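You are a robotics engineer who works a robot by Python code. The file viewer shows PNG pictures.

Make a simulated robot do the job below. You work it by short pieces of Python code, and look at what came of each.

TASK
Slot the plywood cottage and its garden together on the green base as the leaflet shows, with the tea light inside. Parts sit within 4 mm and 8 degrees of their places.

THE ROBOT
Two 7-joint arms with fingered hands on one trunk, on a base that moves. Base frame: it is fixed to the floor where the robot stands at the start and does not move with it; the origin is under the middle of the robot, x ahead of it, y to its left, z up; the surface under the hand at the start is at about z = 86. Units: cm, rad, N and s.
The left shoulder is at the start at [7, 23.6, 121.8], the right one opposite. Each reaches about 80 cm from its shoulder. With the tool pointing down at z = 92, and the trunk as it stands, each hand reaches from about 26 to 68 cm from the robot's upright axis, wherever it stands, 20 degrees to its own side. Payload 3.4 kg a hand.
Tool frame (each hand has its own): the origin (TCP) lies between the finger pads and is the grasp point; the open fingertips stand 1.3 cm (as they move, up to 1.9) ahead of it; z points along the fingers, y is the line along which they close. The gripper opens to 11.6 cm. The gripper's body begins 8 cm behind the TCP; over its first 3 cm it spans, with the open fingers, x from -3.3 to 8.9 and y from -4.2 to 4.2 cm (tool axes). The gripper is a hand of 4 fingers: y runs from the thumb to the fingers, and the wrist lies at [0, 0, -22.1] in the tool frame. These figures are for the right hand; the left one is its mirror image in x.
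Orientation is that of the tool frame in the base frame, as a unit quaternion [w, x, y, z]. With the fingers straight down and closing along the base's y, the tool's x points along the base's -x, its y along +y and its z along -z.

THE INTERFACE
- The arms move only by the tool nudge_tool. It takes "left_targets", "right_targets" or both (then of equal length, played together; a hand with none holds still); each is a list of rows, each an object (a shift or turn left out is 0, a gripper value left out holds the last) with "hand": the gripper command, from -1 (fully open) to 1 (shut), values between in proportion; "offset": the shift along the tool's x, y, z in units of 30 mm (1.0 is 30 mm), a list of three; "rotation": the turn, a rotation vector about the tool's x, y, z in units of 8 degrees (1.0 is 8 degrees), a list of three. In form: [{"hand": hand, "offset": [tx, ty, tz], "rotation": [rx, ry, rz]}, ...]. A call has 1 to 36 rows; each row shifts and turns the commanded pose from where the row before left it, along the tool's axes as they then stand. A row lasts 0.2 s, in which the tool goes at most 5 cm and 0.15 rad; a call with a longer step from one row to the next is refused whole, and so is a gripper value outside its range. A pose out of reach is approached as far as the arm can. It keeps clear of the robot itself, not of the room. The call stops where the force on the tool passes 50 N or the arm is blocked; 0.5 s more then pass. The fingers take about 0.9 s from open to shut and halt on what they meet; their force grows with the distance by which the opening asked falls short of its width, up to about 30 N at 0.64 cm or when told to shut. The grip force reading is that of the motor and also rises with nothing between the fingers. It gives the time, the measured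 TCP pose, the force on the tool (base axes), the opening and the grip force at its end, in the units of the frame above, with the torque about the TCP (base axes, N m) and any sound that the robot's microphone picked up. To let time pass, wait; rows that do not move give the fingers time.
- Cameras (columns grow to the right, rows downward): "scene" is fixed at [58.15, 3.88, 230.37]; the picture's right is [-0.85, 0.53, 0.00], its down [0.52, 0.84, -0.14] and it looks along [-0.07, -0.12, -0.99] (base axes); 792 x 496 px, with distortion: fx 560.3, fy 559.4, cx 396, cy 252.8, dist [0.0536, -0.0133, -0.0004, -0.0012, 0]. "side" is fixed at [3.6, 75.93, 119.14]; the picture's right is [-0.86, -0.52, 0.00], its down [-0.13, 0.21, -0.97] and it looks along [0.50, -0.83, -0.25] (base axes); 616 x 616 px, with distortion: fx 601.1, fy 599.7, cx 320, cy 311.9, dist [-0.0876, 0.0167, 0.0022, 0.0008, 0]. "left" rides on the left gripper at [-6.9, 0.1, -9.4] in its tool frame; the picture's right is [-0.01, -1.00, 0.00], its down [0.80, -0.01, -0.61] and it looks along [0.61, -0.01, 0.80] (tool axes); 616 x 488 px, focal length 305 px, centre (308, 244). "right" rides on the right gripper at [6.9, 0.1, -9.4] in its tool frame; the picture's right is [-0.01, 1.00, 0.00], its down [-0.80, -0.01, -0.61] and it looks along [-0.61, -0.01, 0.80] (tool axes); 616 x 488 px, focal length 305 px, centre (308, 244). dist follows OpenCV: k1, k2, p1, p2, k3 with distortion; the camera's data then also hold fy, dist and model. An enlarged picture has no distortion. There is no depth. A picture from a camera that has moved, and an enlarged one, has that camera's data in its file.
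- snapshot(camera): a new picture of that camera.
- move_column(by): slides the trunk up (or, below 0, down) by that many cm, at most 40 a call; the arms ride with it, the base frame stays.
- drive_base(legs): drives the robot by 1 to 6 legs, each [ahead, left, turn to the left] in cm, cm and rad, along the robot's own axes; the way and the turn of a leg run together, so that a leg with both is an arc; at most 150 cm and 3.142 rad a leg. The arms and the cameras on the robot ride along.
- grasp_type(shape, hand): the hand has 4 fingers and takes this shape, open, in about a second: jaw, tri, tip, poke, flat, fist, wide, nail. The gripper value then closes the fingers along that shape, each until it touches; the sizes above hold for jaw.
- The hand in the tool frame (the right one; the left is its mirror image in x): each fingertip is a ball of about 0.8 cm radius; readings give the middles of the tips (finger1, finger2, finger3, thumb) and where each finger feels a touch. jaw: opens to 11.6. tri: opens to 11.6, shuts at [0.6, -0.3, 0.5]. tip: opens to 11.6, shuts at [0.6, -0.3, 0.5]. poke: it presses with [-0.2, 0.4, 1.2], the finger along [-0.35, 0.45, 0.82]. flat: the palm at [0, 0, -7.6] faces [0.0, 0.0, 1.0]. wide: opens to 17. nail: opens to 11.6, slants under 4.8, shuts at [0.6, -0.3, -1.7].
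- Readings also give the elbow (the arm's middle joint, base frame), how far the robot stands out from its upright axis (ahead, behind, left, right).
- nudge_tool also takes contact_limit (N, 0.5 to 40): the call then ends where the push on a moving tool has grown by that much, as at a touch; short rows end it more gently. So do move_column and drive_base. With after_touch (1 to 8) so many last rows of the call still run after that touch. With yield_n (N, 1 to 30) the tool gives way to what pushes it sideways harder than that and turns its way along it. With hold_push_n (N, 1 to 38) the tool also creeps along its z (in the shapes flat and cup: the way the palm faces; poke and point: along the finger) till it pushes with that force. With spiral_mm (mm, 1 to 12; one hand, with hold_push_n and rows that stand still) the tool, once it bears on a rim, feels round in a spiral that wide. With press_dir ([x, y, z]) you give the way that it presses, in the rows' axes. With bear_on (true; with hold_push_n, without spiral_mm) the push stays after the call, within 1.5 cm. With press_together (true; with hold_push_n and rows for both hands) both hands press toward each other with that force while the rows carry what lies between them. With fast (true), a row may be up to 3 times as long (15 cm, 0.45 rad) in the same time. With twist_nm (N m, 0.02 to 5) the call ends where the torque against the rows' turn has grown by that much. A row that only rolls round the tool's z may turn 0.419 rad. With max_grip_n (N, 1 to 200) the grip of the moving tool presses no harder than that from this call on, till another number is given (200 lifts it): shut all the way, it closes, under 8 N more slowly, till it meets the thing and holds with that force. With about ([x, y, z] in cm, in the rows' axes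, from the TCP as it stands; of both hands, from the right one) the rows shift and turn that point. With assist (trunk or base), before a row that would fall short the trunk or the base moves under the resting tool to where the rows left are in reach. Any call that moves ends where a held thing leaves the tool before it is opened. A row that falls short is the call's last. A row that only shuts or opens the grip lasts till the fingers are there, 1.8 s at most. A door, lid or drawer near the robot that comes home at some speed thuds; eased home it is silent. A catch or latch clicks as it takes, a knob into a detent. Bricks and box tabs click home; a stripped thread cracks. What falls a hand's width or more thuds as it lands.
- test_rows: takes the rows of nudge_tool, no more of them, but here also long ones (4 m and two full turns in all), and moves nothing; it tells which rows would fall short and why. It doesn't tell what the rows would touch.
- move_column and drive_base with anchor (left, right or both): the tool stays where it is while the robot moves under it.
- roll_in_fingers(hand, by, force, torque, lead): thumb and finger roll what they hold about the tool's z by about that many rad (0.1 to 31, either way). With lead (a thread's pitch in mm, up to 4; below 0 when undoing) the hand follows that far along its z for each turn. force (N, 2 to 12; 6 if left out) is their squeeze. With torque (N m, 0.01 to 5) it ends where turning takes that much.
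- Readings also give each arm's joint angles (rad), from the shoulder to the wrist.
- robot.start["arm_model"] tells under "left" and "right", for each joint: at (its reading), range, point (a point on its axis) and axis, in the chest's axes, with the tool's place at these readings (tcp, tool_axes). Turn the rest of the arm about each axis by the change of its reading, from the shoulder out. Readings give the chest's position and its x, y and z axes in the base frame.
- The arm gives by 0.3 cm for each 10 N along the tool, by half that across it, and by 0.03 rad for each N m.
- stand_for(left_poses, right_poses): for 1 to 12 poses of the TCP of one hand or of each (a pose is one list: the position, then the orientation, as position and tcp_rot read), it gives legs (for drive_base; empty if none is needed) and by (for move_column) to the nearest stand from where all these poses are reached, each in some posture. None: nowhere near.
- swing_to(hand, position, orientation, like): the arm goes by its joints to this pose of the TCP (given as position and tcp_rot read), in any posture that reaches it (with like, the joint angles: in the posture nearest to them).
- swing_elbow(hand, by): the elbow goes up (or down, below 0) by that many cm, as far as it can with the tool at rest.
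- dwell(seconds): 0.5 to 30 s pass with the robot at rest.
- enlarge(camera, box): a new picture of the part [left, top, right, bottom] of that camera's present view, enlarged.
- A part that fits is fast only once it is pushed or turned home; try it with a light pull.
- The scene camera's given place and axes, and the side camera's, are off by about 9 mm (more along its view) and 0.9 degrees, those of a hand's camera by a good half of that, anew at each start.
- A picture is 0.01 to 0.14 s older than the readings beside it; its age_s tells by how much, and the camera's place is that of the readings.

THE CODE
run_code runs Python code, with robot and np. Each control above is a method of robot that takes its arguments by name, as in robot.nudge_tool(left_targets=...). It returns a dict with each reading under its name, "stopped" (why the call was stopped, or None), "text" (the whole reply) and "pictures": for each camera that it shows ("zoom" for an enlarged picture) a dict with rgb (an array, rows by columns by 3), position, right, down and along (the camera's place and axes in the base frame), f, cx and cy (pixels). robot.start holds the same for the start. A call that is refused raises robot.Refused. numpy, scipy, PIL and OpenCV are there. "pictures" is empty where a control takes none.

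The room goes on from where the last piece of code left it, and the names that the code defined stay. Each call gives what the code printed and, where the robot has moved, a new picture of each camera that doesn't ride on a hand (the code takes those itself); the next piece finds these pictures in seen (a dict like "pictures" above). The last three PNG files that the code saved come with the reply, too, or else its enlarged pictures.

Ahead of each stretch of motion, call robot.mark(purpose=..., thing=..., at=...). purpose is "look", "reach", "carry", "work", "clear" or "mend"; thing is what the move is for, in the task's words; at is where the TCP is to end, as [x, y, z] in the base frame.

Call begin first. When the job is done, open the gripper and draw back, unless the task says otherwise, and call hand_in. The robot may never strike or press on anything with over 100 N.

Request:
begin()

```text
The code runs in /workdir/runs/start0.
clock: 0.0
left_position: [53.03, 4.09, 113.5]
left_tcp_rot: [-0.001, 0.001, 1.0, 0.001]
left_force: [0.8, -0.3, -0.7]
left_wrist_torque: [0.02, 0.01, 0.06]
left_finger_gap: 11.58
left_gripper_force: 0.0
left_shape: jaw
left_fingertips: [[-1.92, 6.59, 0.52], [1.94, 6.56, 0.53], [1.95, -6.55, 0.49], [-1.9, -6.56, 0.52]]
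left_joint angles: [1.703, 0.199, -1.307, 1.147, -1.569, 1.887, -0.606]
left_elbow: [34.16, 26.55, 126.15]
right_position: [35.13, -29.58, 109.39]
right_tcp_rot: [0.0, 0.0, 1.0, 0.001]
right_force: [-0.6, -0.5, -0.2]
right_wrist_torque: [-0.01, -0.01, 0.04]
right_finger_gap: 11.59
right_gripper_force: 0.1
right_shape: jaw
right_fingertips: [[1.89, 6.63, 0.48], [-1.9, 6.58, 0.42], [-1.91, -6.58, 0.55], [1.9, -6.63, 0.58]]
right_joint angles: [-0.058, 2.019, 0.281, 2.258, -1.091, 1.445, 2.304]
right_elbow: [10.42, -47.61, 134.15]
trunk travel left (down, up): [-72.5, 21.5]
robot x, y, heading: [0.24, -0.32, -0.0]
stands out: [62.7, 26.3, 33.5, 55.7]
chest position: [0.41, -0.21, 121.91]
chest axes: [[1.0, 0.0, -0.0026], [0.0, 1.0, 0.0011], [0.0026, -0.0011, 1.0]]
at 0 s; pictures: scene, side
```

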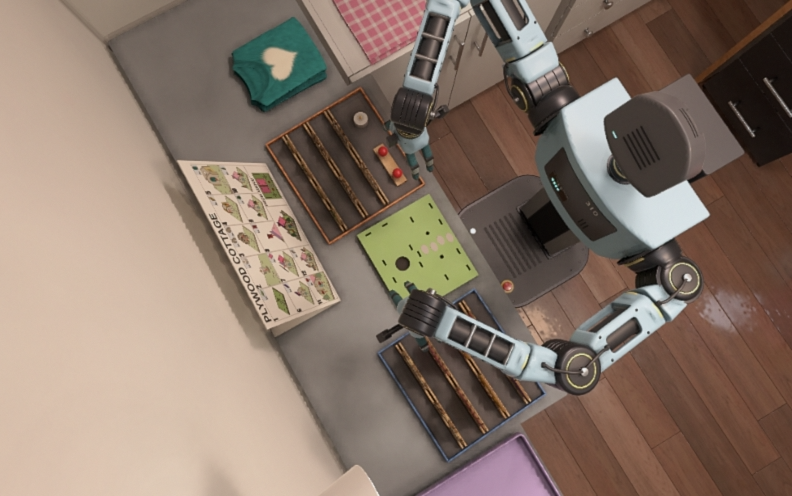

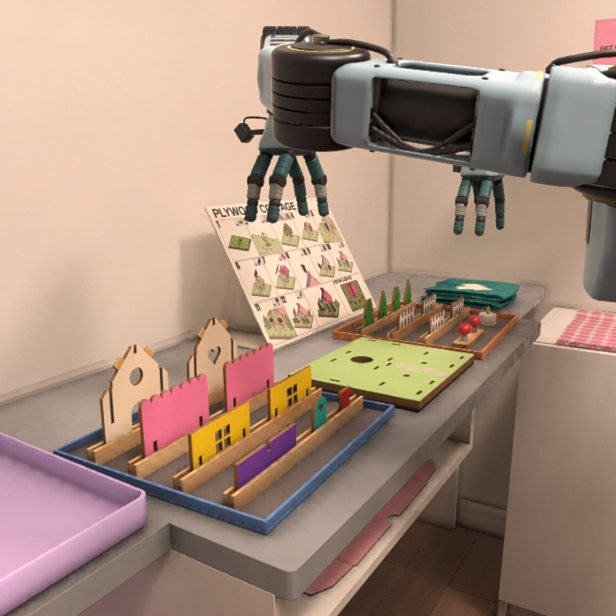

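```python
from PIL import Image
import cv2
print(robot.start.keys())
print(robot.start['arm_model'])
def save(p,name,scale=1):
    im=Image.fromarray(p['rgb'])
    if scale!=1: im=im.resize((int(im.width*scale),int(im.height*scale)),Image.LANCZOS)
    im.save(name)
r=robot.enlarge(camera='scene',box=[170,150,350,340]); z=r['pictures']['zoom']; print({k:v for k,v in z.items() if k!='rgb'}, z['rgb'].shape); save(z,'a.png')
r=robot.enlarge(camera='side',box=[200,190,380,350]); z=r['pictures']['zoom']; save(z,'b.png')
r=robot.snapshot(camera='left'); z=r['pictures']['left']; save(z,'c.png'); print({k:v for k,v in z.items() if k!='rgb'})
```

```text
dict_keys(['stopped', 'text', 'clock', 'left_position', 'left_tcp_rot', 'left_force', 'left_wrist_torque', 'left_finger_gap', 'left_gripper_force', 'left_shape', 'left_fingertips', 'left_joint angles', 'left_elbow', 'right_position', 'right_tcp_rot', 'right_force', 'right_wrist_torque', 'right_finger_gap', 'right_gripper_force', 'right_shape', 'right_fingertips', 'right_joint angles', 'right_elbow', 'trunk travel left (down, up)', 'robot x, y, heading', 'stands out', 'chest position', 'chest axes', 'pictures', 'arm_model'])
{'left': {'at': [1.70414, 0.19932, -1.30812, 1.14668, -1.56975, 1.88653, -0.60615], 'range': [[-1.15192, 2.96706], [-0.40143, 2.56563], [-2.56563, 2.56563], [0.03491, 2.51327], [-2.86234, 2.86234], [-2.00713, 2.00713], [-3.00197, 3.00197]], 'point': [[6.69, 17.05, 0.01], [6.69, 23.74, 0.0], [14.65, 25.37, 1.09], [33.69, 26.45, 4.44], [41.29, 20.5, 7.5], [52.44, 4.39, 13.97], [52.46, 4.38, 8.47]], 'axis': [[0.0, -1.0, 0.0011], [-0.1355, 0.0011, 0.9908], [-0.9712, -0.1982, -0.1326], [0.1818, -0.2556, -0.9495], [-0.5402, 0.7809, -0.3137], [0.8219, 0.5697, 0.0028], [-0.0043, 0.0012, 1.0]], 'slides': [False, False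, False, False, False, False, False], 'tcp': [52.53, 4.36, -8.17], 'tool_axes': [[-1.0, 0.0, -0.0043], [0.0, 1.0, -0.0012], [0.0043, -0.0012, -1.0]]}, 'right': {'at': [-0.0569, 2.02022, 0.28082, 2.25776, -1.09118, 1.44443, 2.30453], 'range': [[-1.15192, 2.96706], [-0.40143, 2.56563], [-2.56563, 2.56563], [0.03491, 2.51327], [-2.86234, 2.86234], [-2.00713, 2.00713], [-3.00197, 3.00197]], 'point': [[6.69, -16.78, 0.05], [6.69, -23.47, 0.05], [6.88, -30.86, 3.62], [10.12, -47.75, 12.51], [19.1, -43.07, 12.63], [34.32, -29.37, 10.08], [34.34, -29.37, 4.58]], 'axis': [[0.0, -1.0, 0.0011], [-0.9985, 0.0001, 0.0543], [0.0236, -0.9002, 0.4348], [-0.2298, 0.4184, 0.8787], [0.7373, 0.6642, -0.1234], [-0.6696, 0.7427, -0.0036], [0.0043, -0.0009, -1.0]], 'slides': [False, False, False, False, False, False, False], 'tcp': [34.41, -29.39, -12.06], 'tool_axes': [[-1.0, 0.0, -0.0043], [0.0, 1.0, -0.0009], [0.0043, -0.0009, -1.0]]}}
{'position': array([ 58.15,   3.88, 230.37]), 'right': array([-0.8506,  0.5258,  0.    ]), 'down': array([ 0.521 ,  0.8428, -0.1352]), 'along': array([-0.0711, -0.115 , -0.9908]), 'f': 1469.7, 'cx': 749.7, 'cy': 269.4, 'age_s': 0.046} (498, 792, 3)
{'position': array([ 60.14,   4.05, 122.88]), 'right': array([ 0.0087, -1.    , -0.001 ]), 'down': array([-0.7942, -0.0075,  0.6077]), 'along': array([-0.6076, -0.0045, -0.7943]), 'f': 305.2, 'cx': 308.0, 'cy': 244.0, 'age_s': 0.05}
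at 0 s; pictures: a.png, b.png, c.png
```

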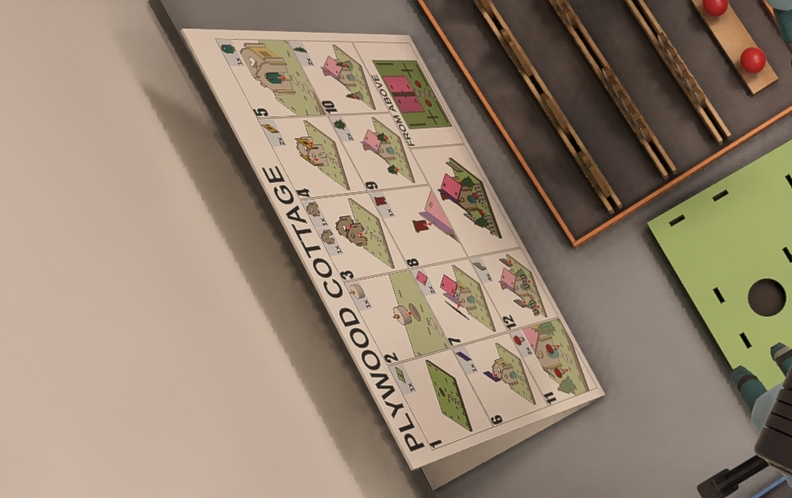

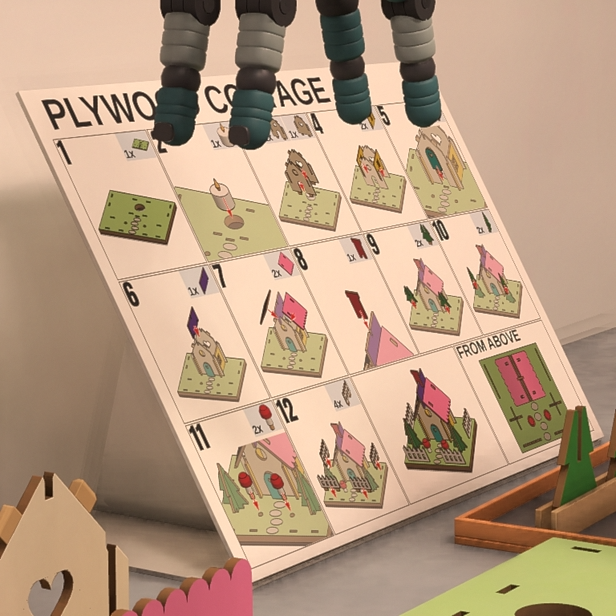

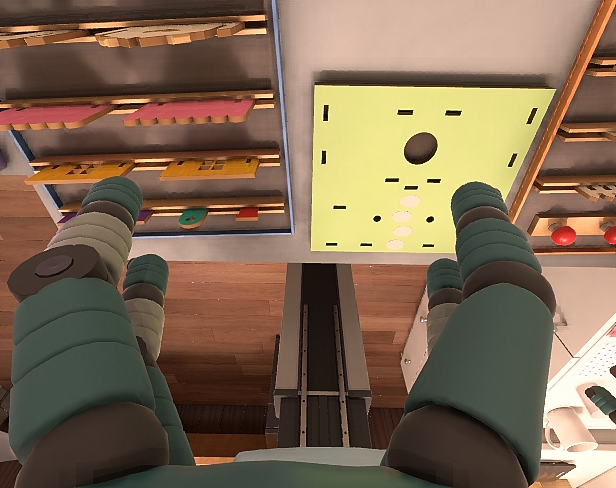

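```python
def Z(cam,box):
    return robot.enlarge(camera=cam,box=box)['pictures']['zoom']
z=Z('side',[222,215,302,295]); print(z['rgb'].shape); save(z,'a.png',1.6)
z=Z('side',[275,212,355,292]); save(z,'b.png',1.6)
z=Z('side',[255,270,335,350]); save(z,'c.png',1.6)
```

```text
(616, 616, 3)
at 0 s; pictures: a.png, b.png, c.png
```

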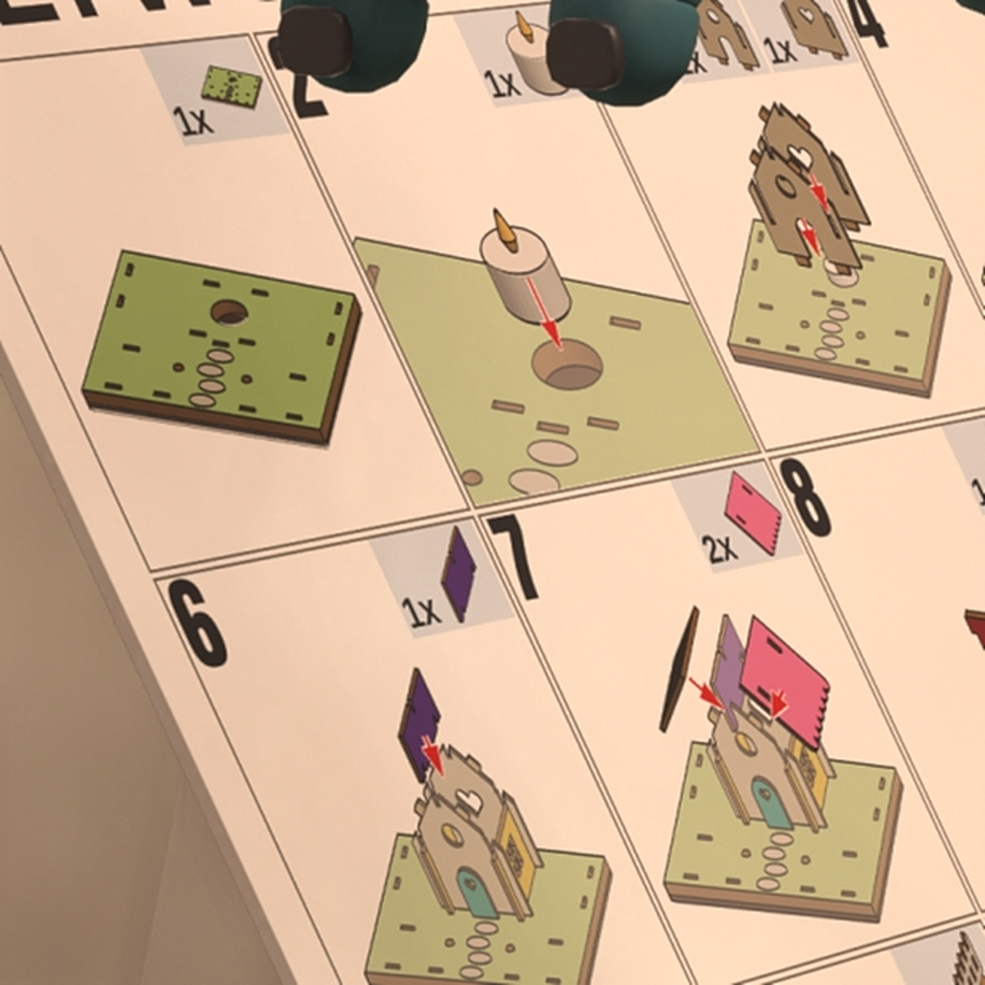

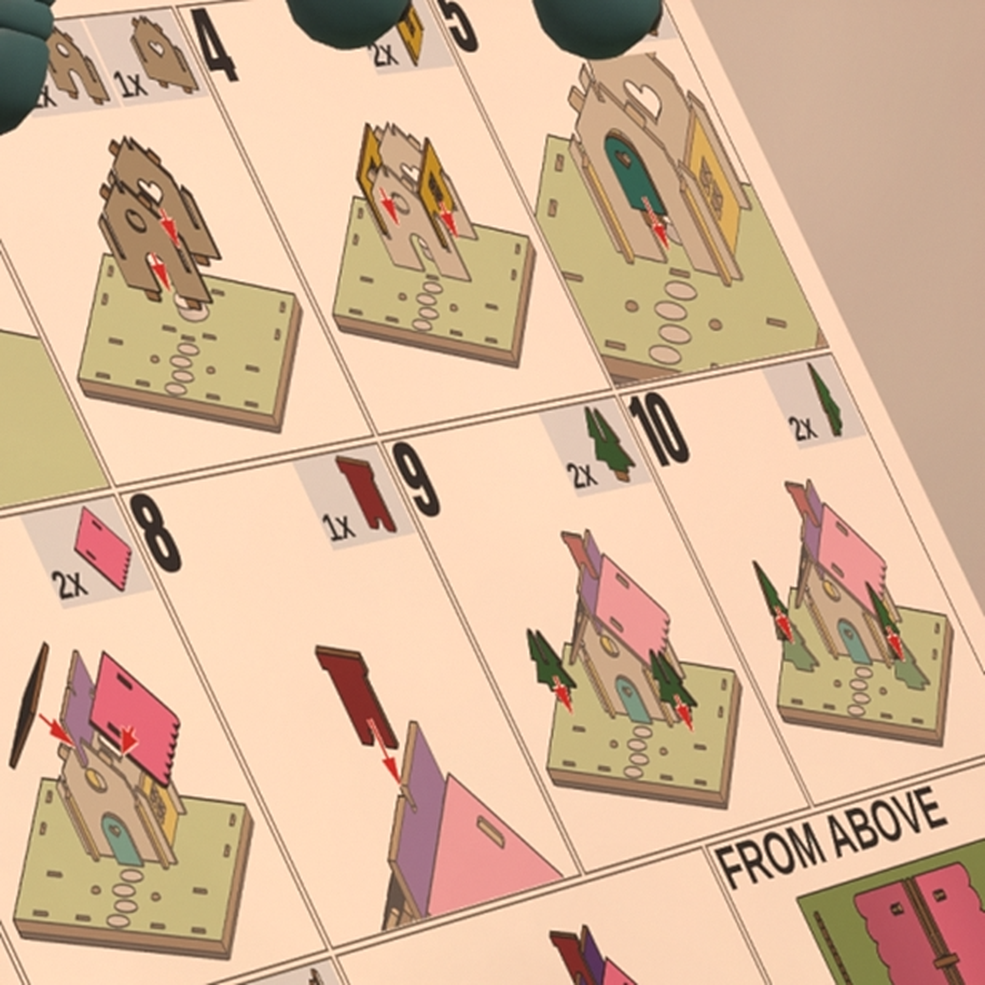

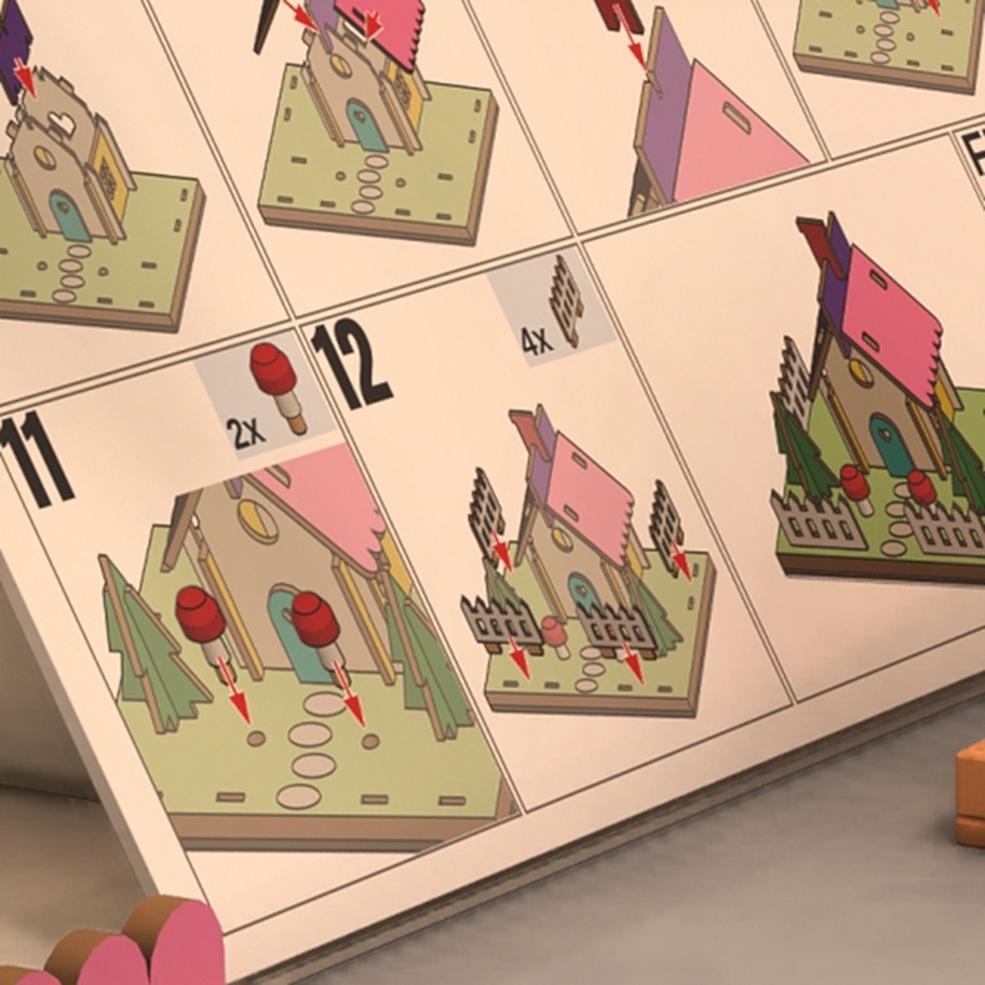

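```python
z=Z('side',[305,270,385,340]); save(z,'a.png',1.6)
z=Z('side',[80,305,260,485]); save(z,'b.png',1.8)
z=Z('side',[215,355,375,515]); save(z,'c.png',1.8)
```

```text
at 0 s; pictures: a.png, b.png, c.png
```

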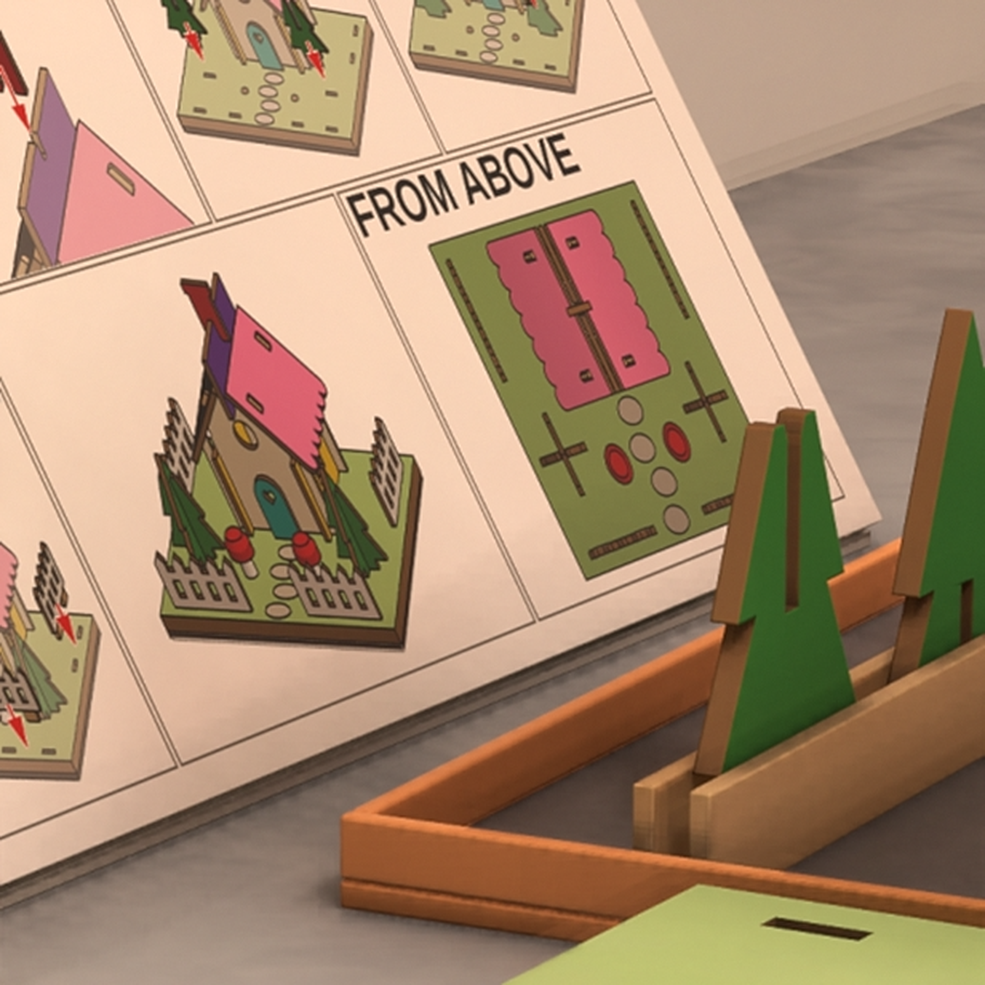

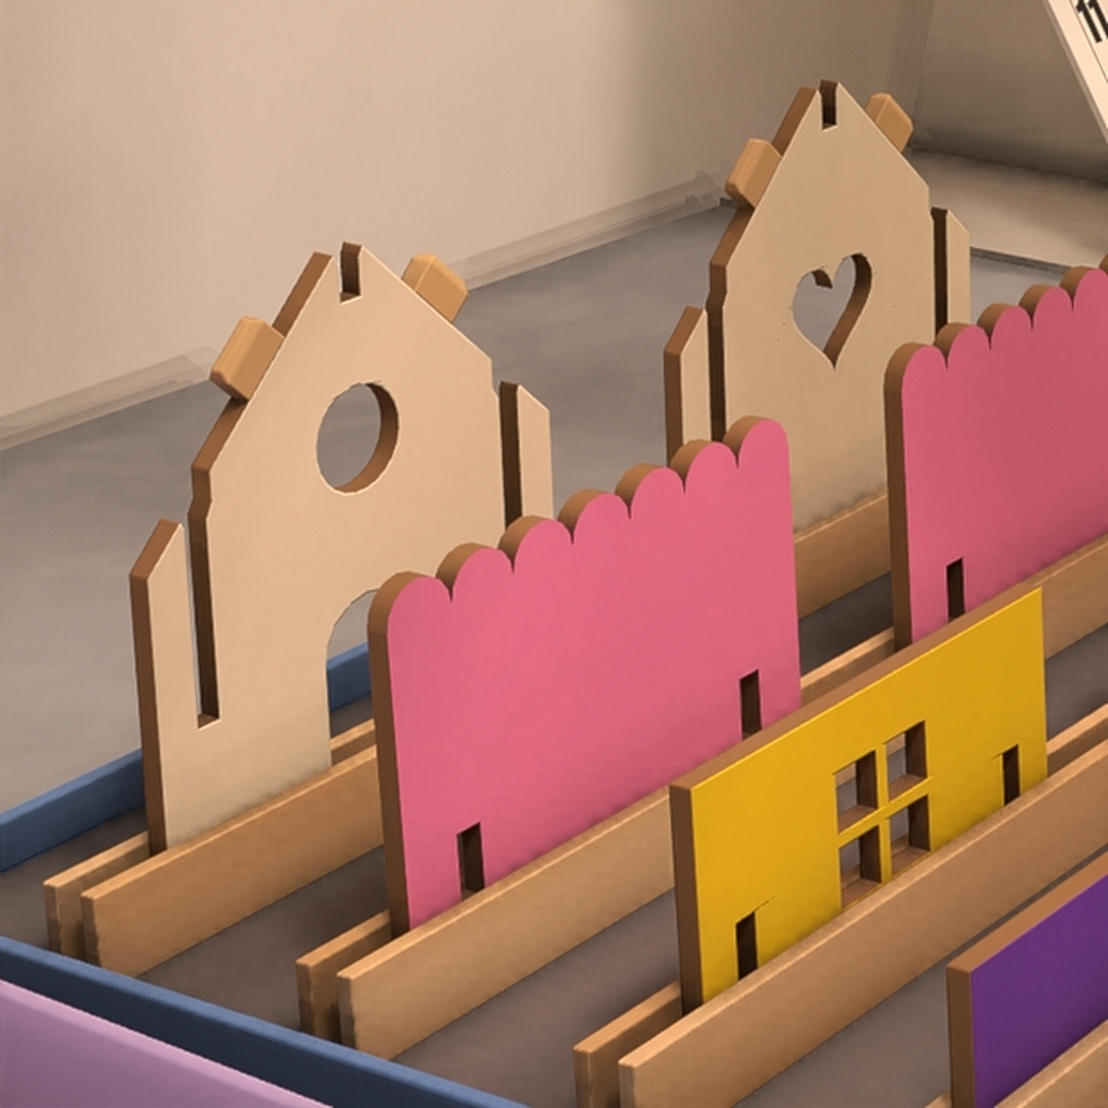

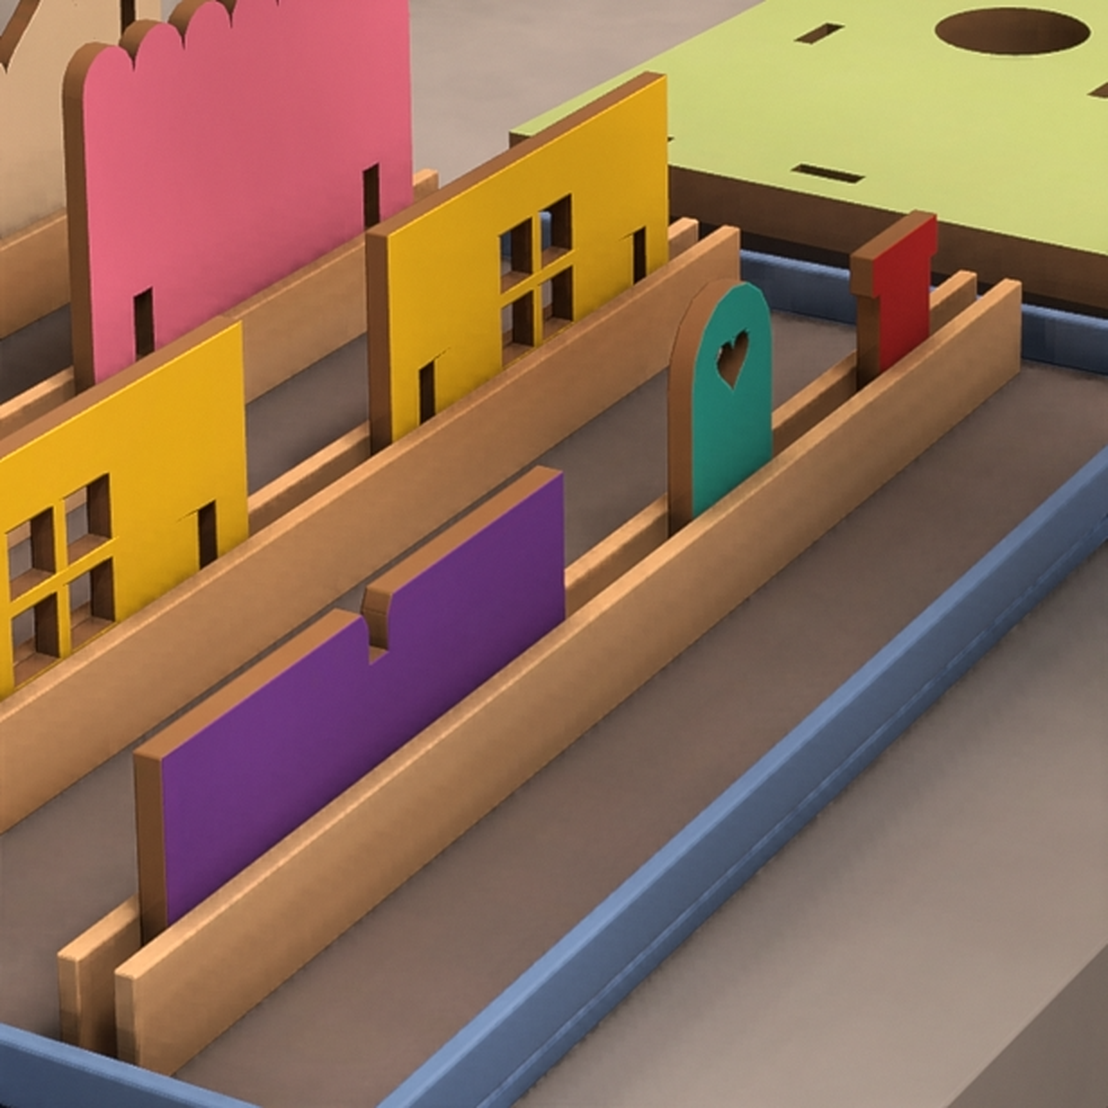

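```python
z=Z('side',[340,265,460,365]); save(z,'a.png',1.8)
z=Z('side',[420,275,520,375]); save(z,'b.png',1.6)
z=Z('scene',[255,80,435,250]); save(z,'c.png',1.8)
```

```text
at 0 s; pictures: a.png, b.png, c.png
```

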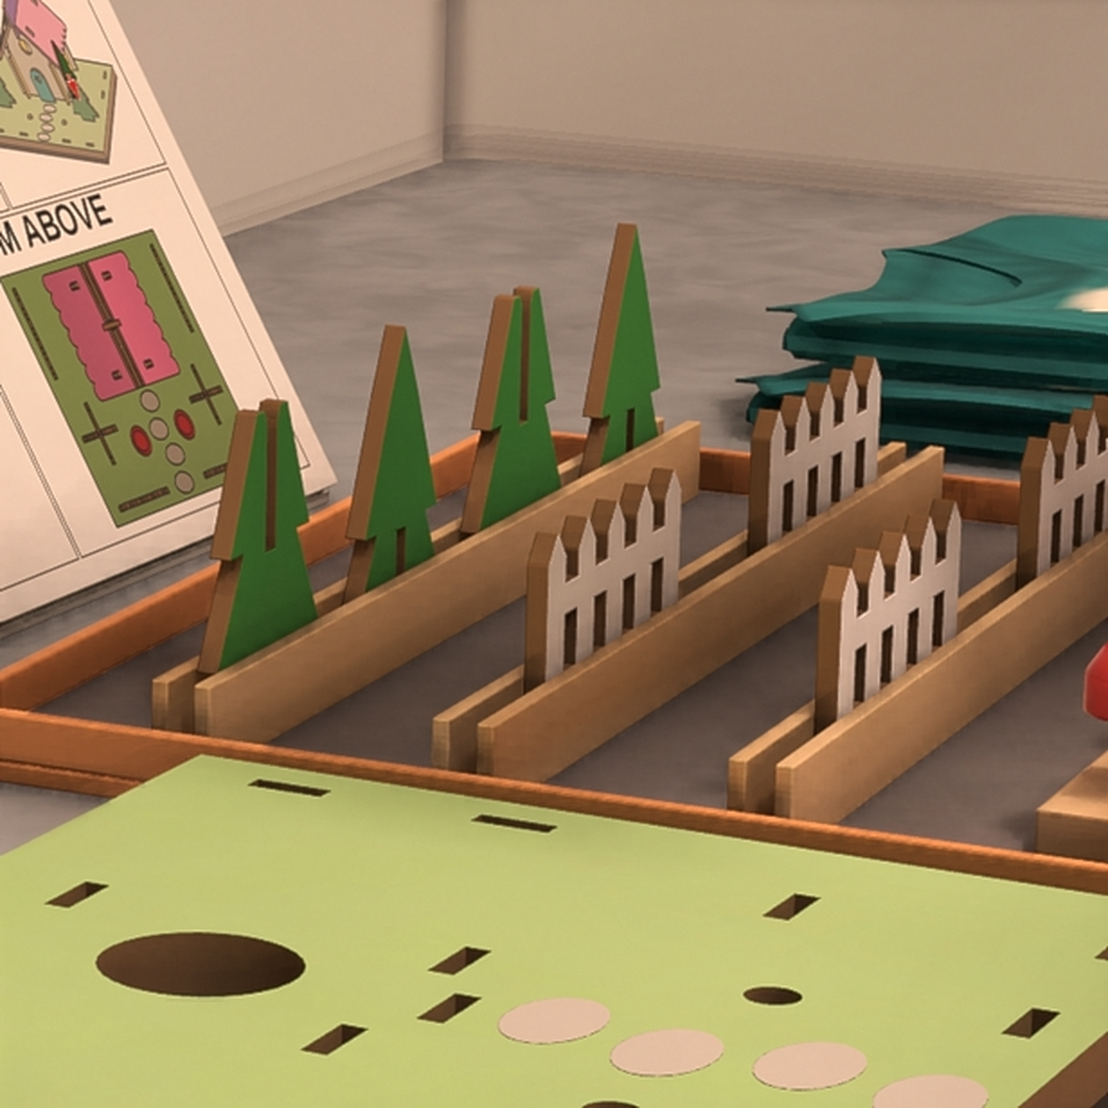

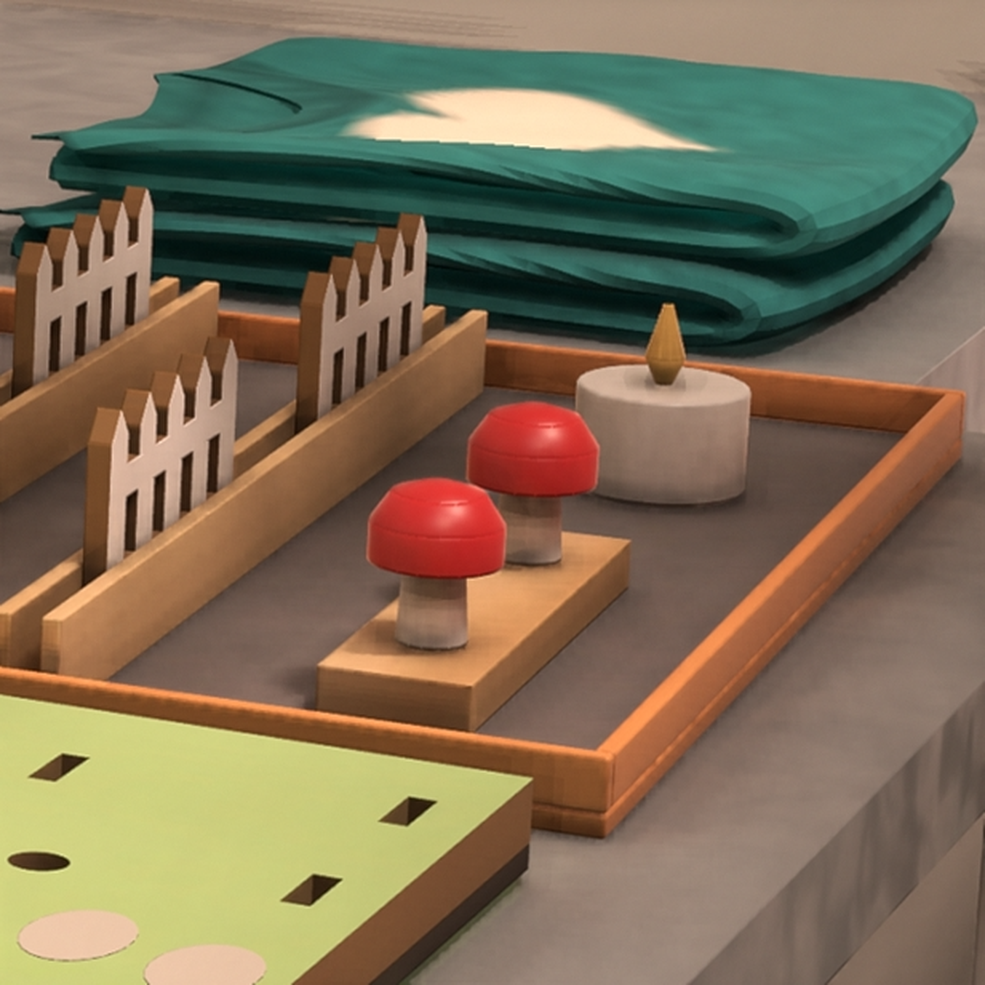

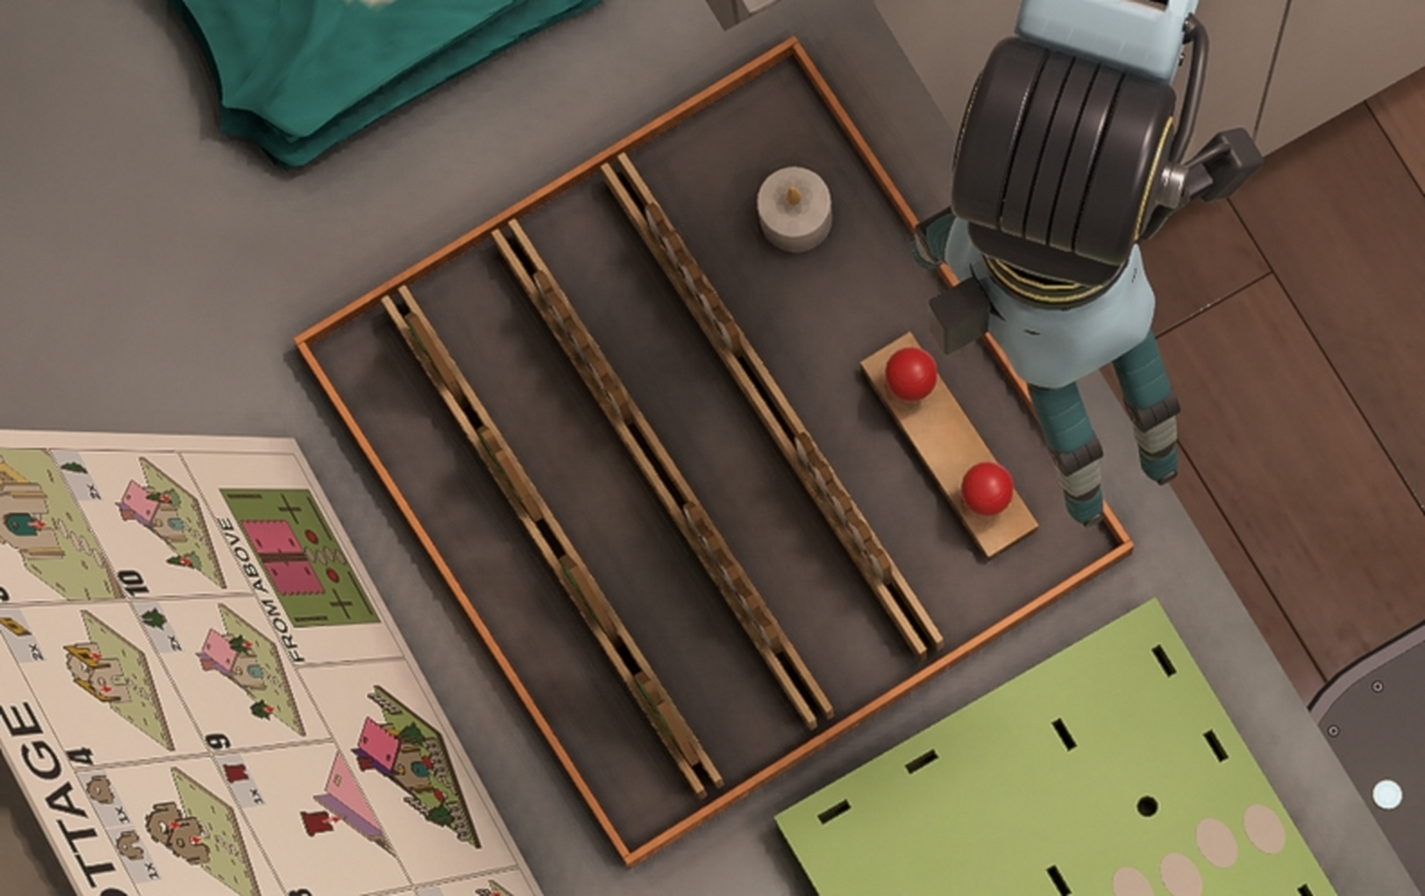

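```python
z=Z('scene',[345,185,490,325]); save(z,'a.png',1.8); print({k:v for k,v in z.items() if k!='rgb'},z['rgb'].shape)
z=Z('scene',[370,280,555,470]); save(z,'b.png',1.8)
z=robot.snapshot(camera='right')['pictures']['right']; save(z,'c.png',1.6); print({k:v for k,v in z.items() if k!='rgb'})
print(robot.start['pictures']['scene'].keys())
```

```text
{'position': array([ 58.15,   3.88, 230.37]), 'right': array([-0.8506,  0.5258,  0.    ]), 'down': array([ 0.521 ,  0.8428, -0.1352]), 'along': array([-0.0711, -0.115 , -0.9908]), 'f': 1992.3, 'cx': 319.5, 'cy': 241.1, 'age_s': 0.046} (498, 792, 3)
{'position': array([ 28.17, -29.45, 119.06]), 'right': array([9.7e-03, 1.0e+00, 7.0e-04]), 'down': array([ 0.7948, -0.0081,  0.6069]), 'along': array([ 0.6069, -0.0053, -0.7948]), 'f': 305.2, 'cx': 308.0, 'cy': 244.0, 'age_s': 0.042}
dict_keys(['position', 'right', 'down', 'along', 'f', 'cx', 'cy', 'fy', 'dist', 'model', 'age_s', 'rgb'])
at 0 s; pictures: a.png, b.png, c.png
```

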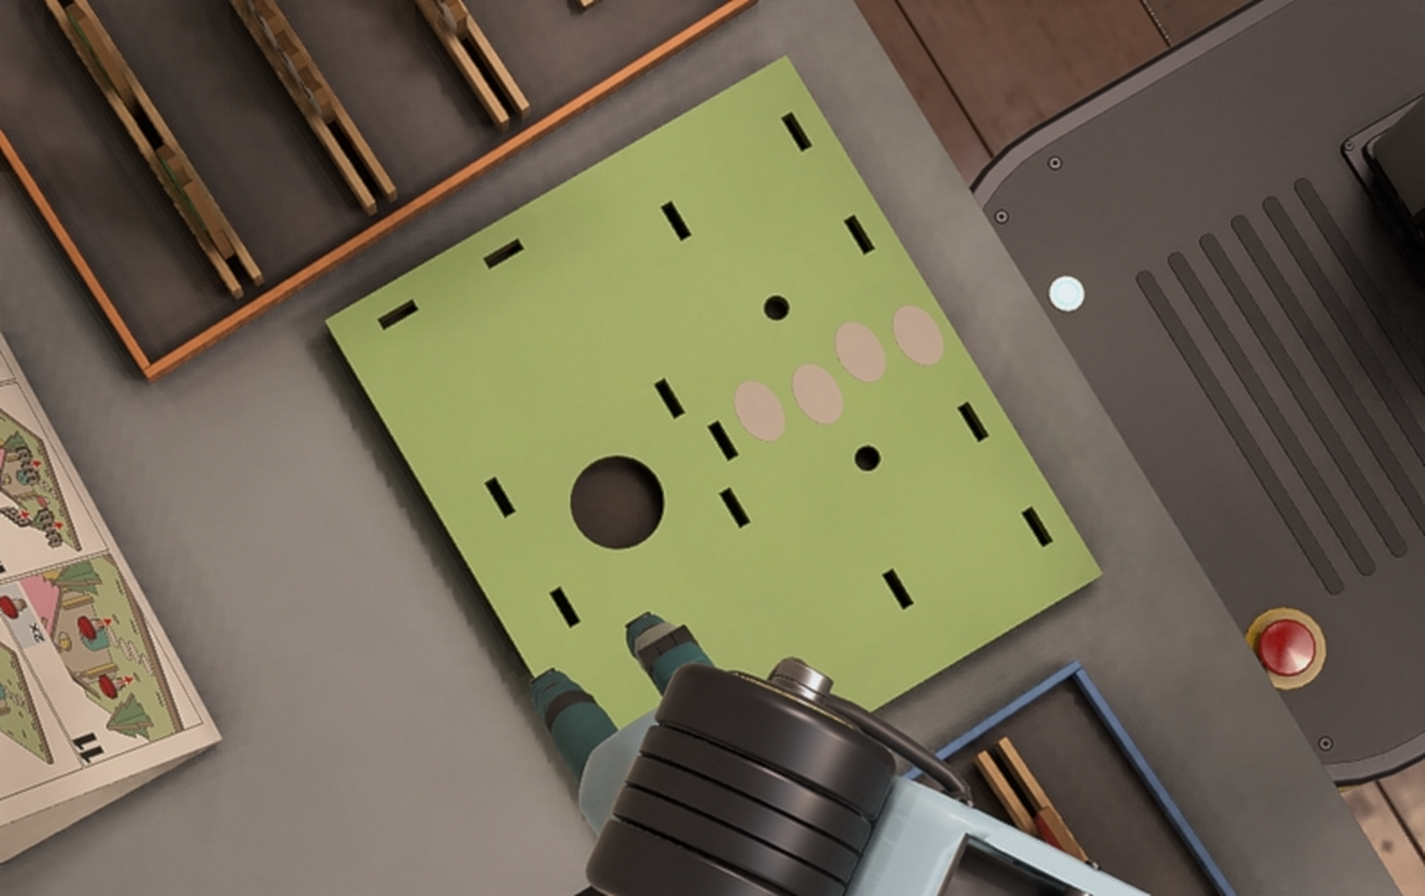

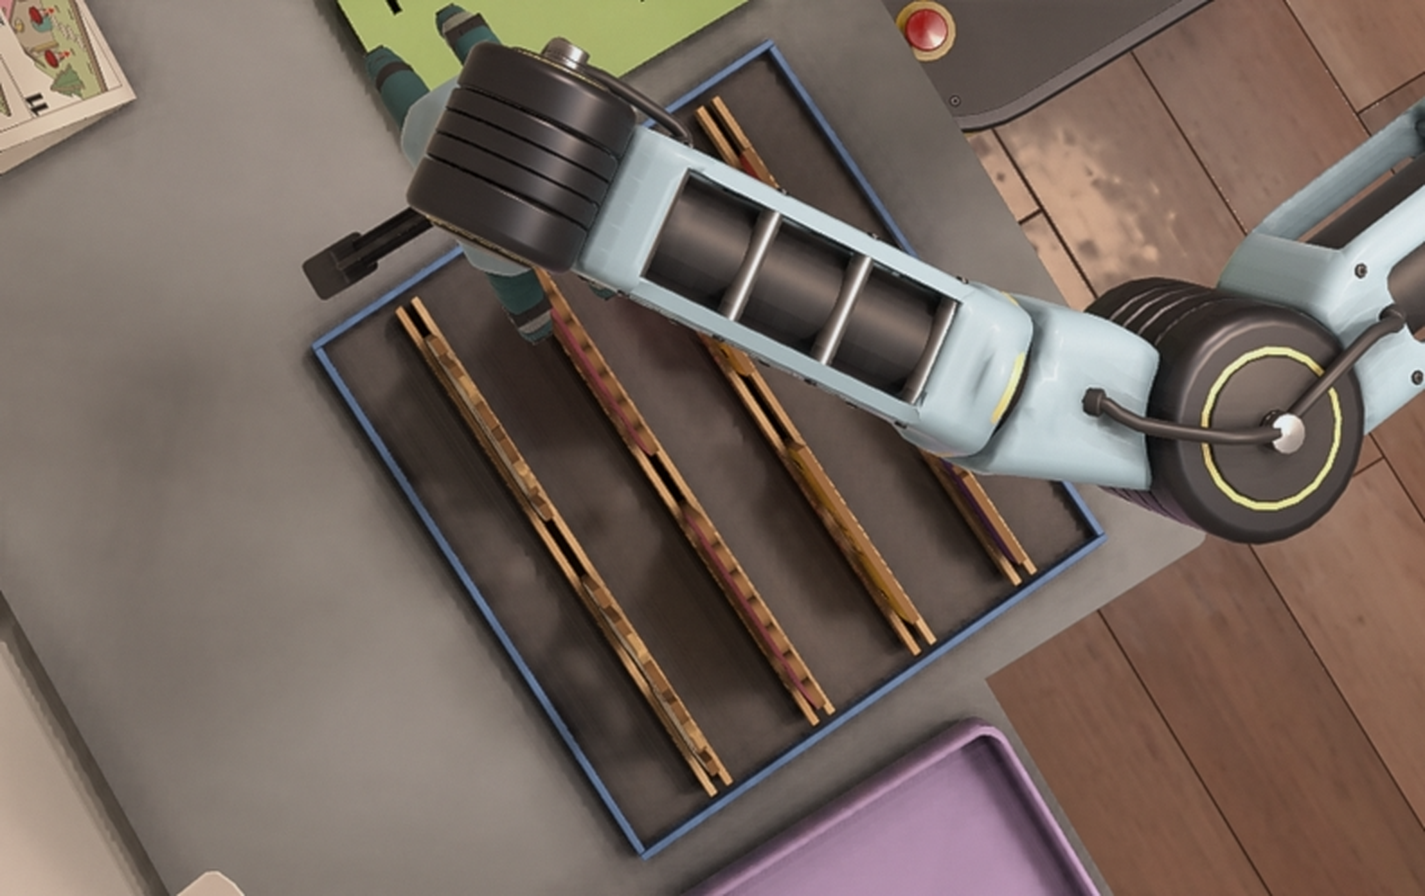

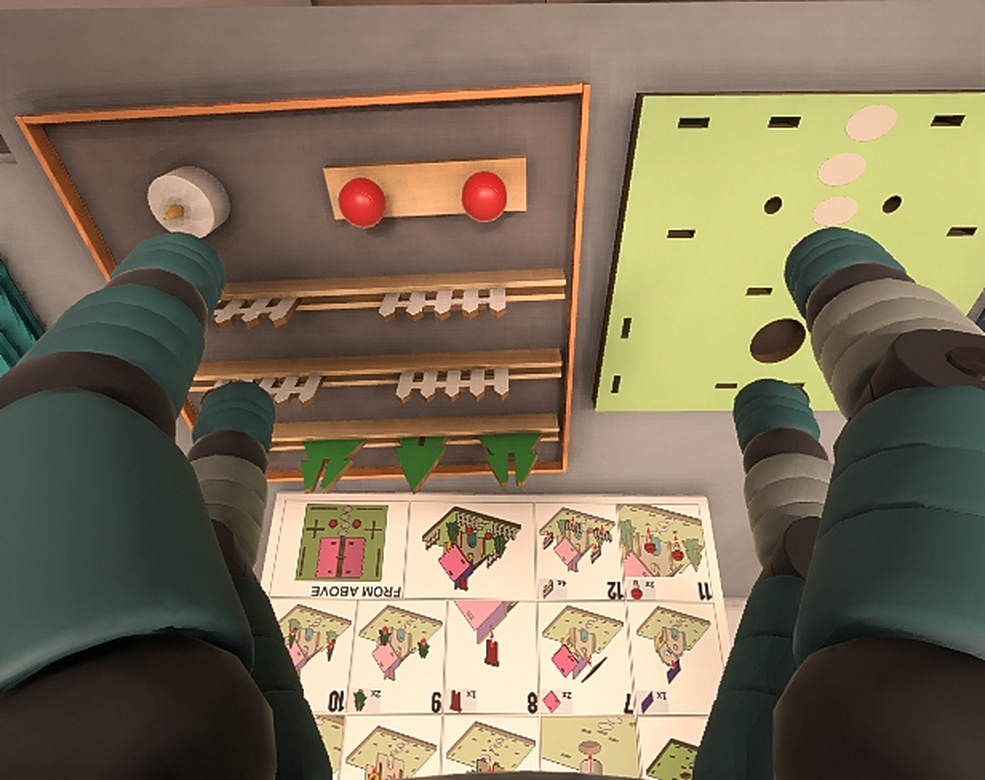

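```python
def rot180(z,name,s=1.5):
    im=Image.fromarray(z['rgb']).rotate(180); im=im.resize((int(im.width*s),int(im.height*s)),Image.LANCZOS); im.save(name)
z=Z('right',[170,305,330,380]); rot180(z,'a.png',2); print({k:v for k,v in z.items() if k!='rgb'},z['rgb'].shape)
z=Z('right',[300,305,450,450]); rot180(z,'b.png',2)
z=Z('right',[180,370,330,488]); rot180(z,'c.png',2)
```

```text
{'position': array([ 28.17, -29.45, 119.06]), 'right': array([9.7e-03, 1.0e+00, 7.0e-04]), 'down': array([ 0.7948, -0.0081,  0.6069]), 'along': array([ 0.6069, -0.0053, -0.7948]), 'f': 1175.2, 'cx': 531.3, 'cy': -135.2, 'age_s': 0.042} (488, 616, 3)
at 0 s; pictures: a.png, b.png, c.png
```

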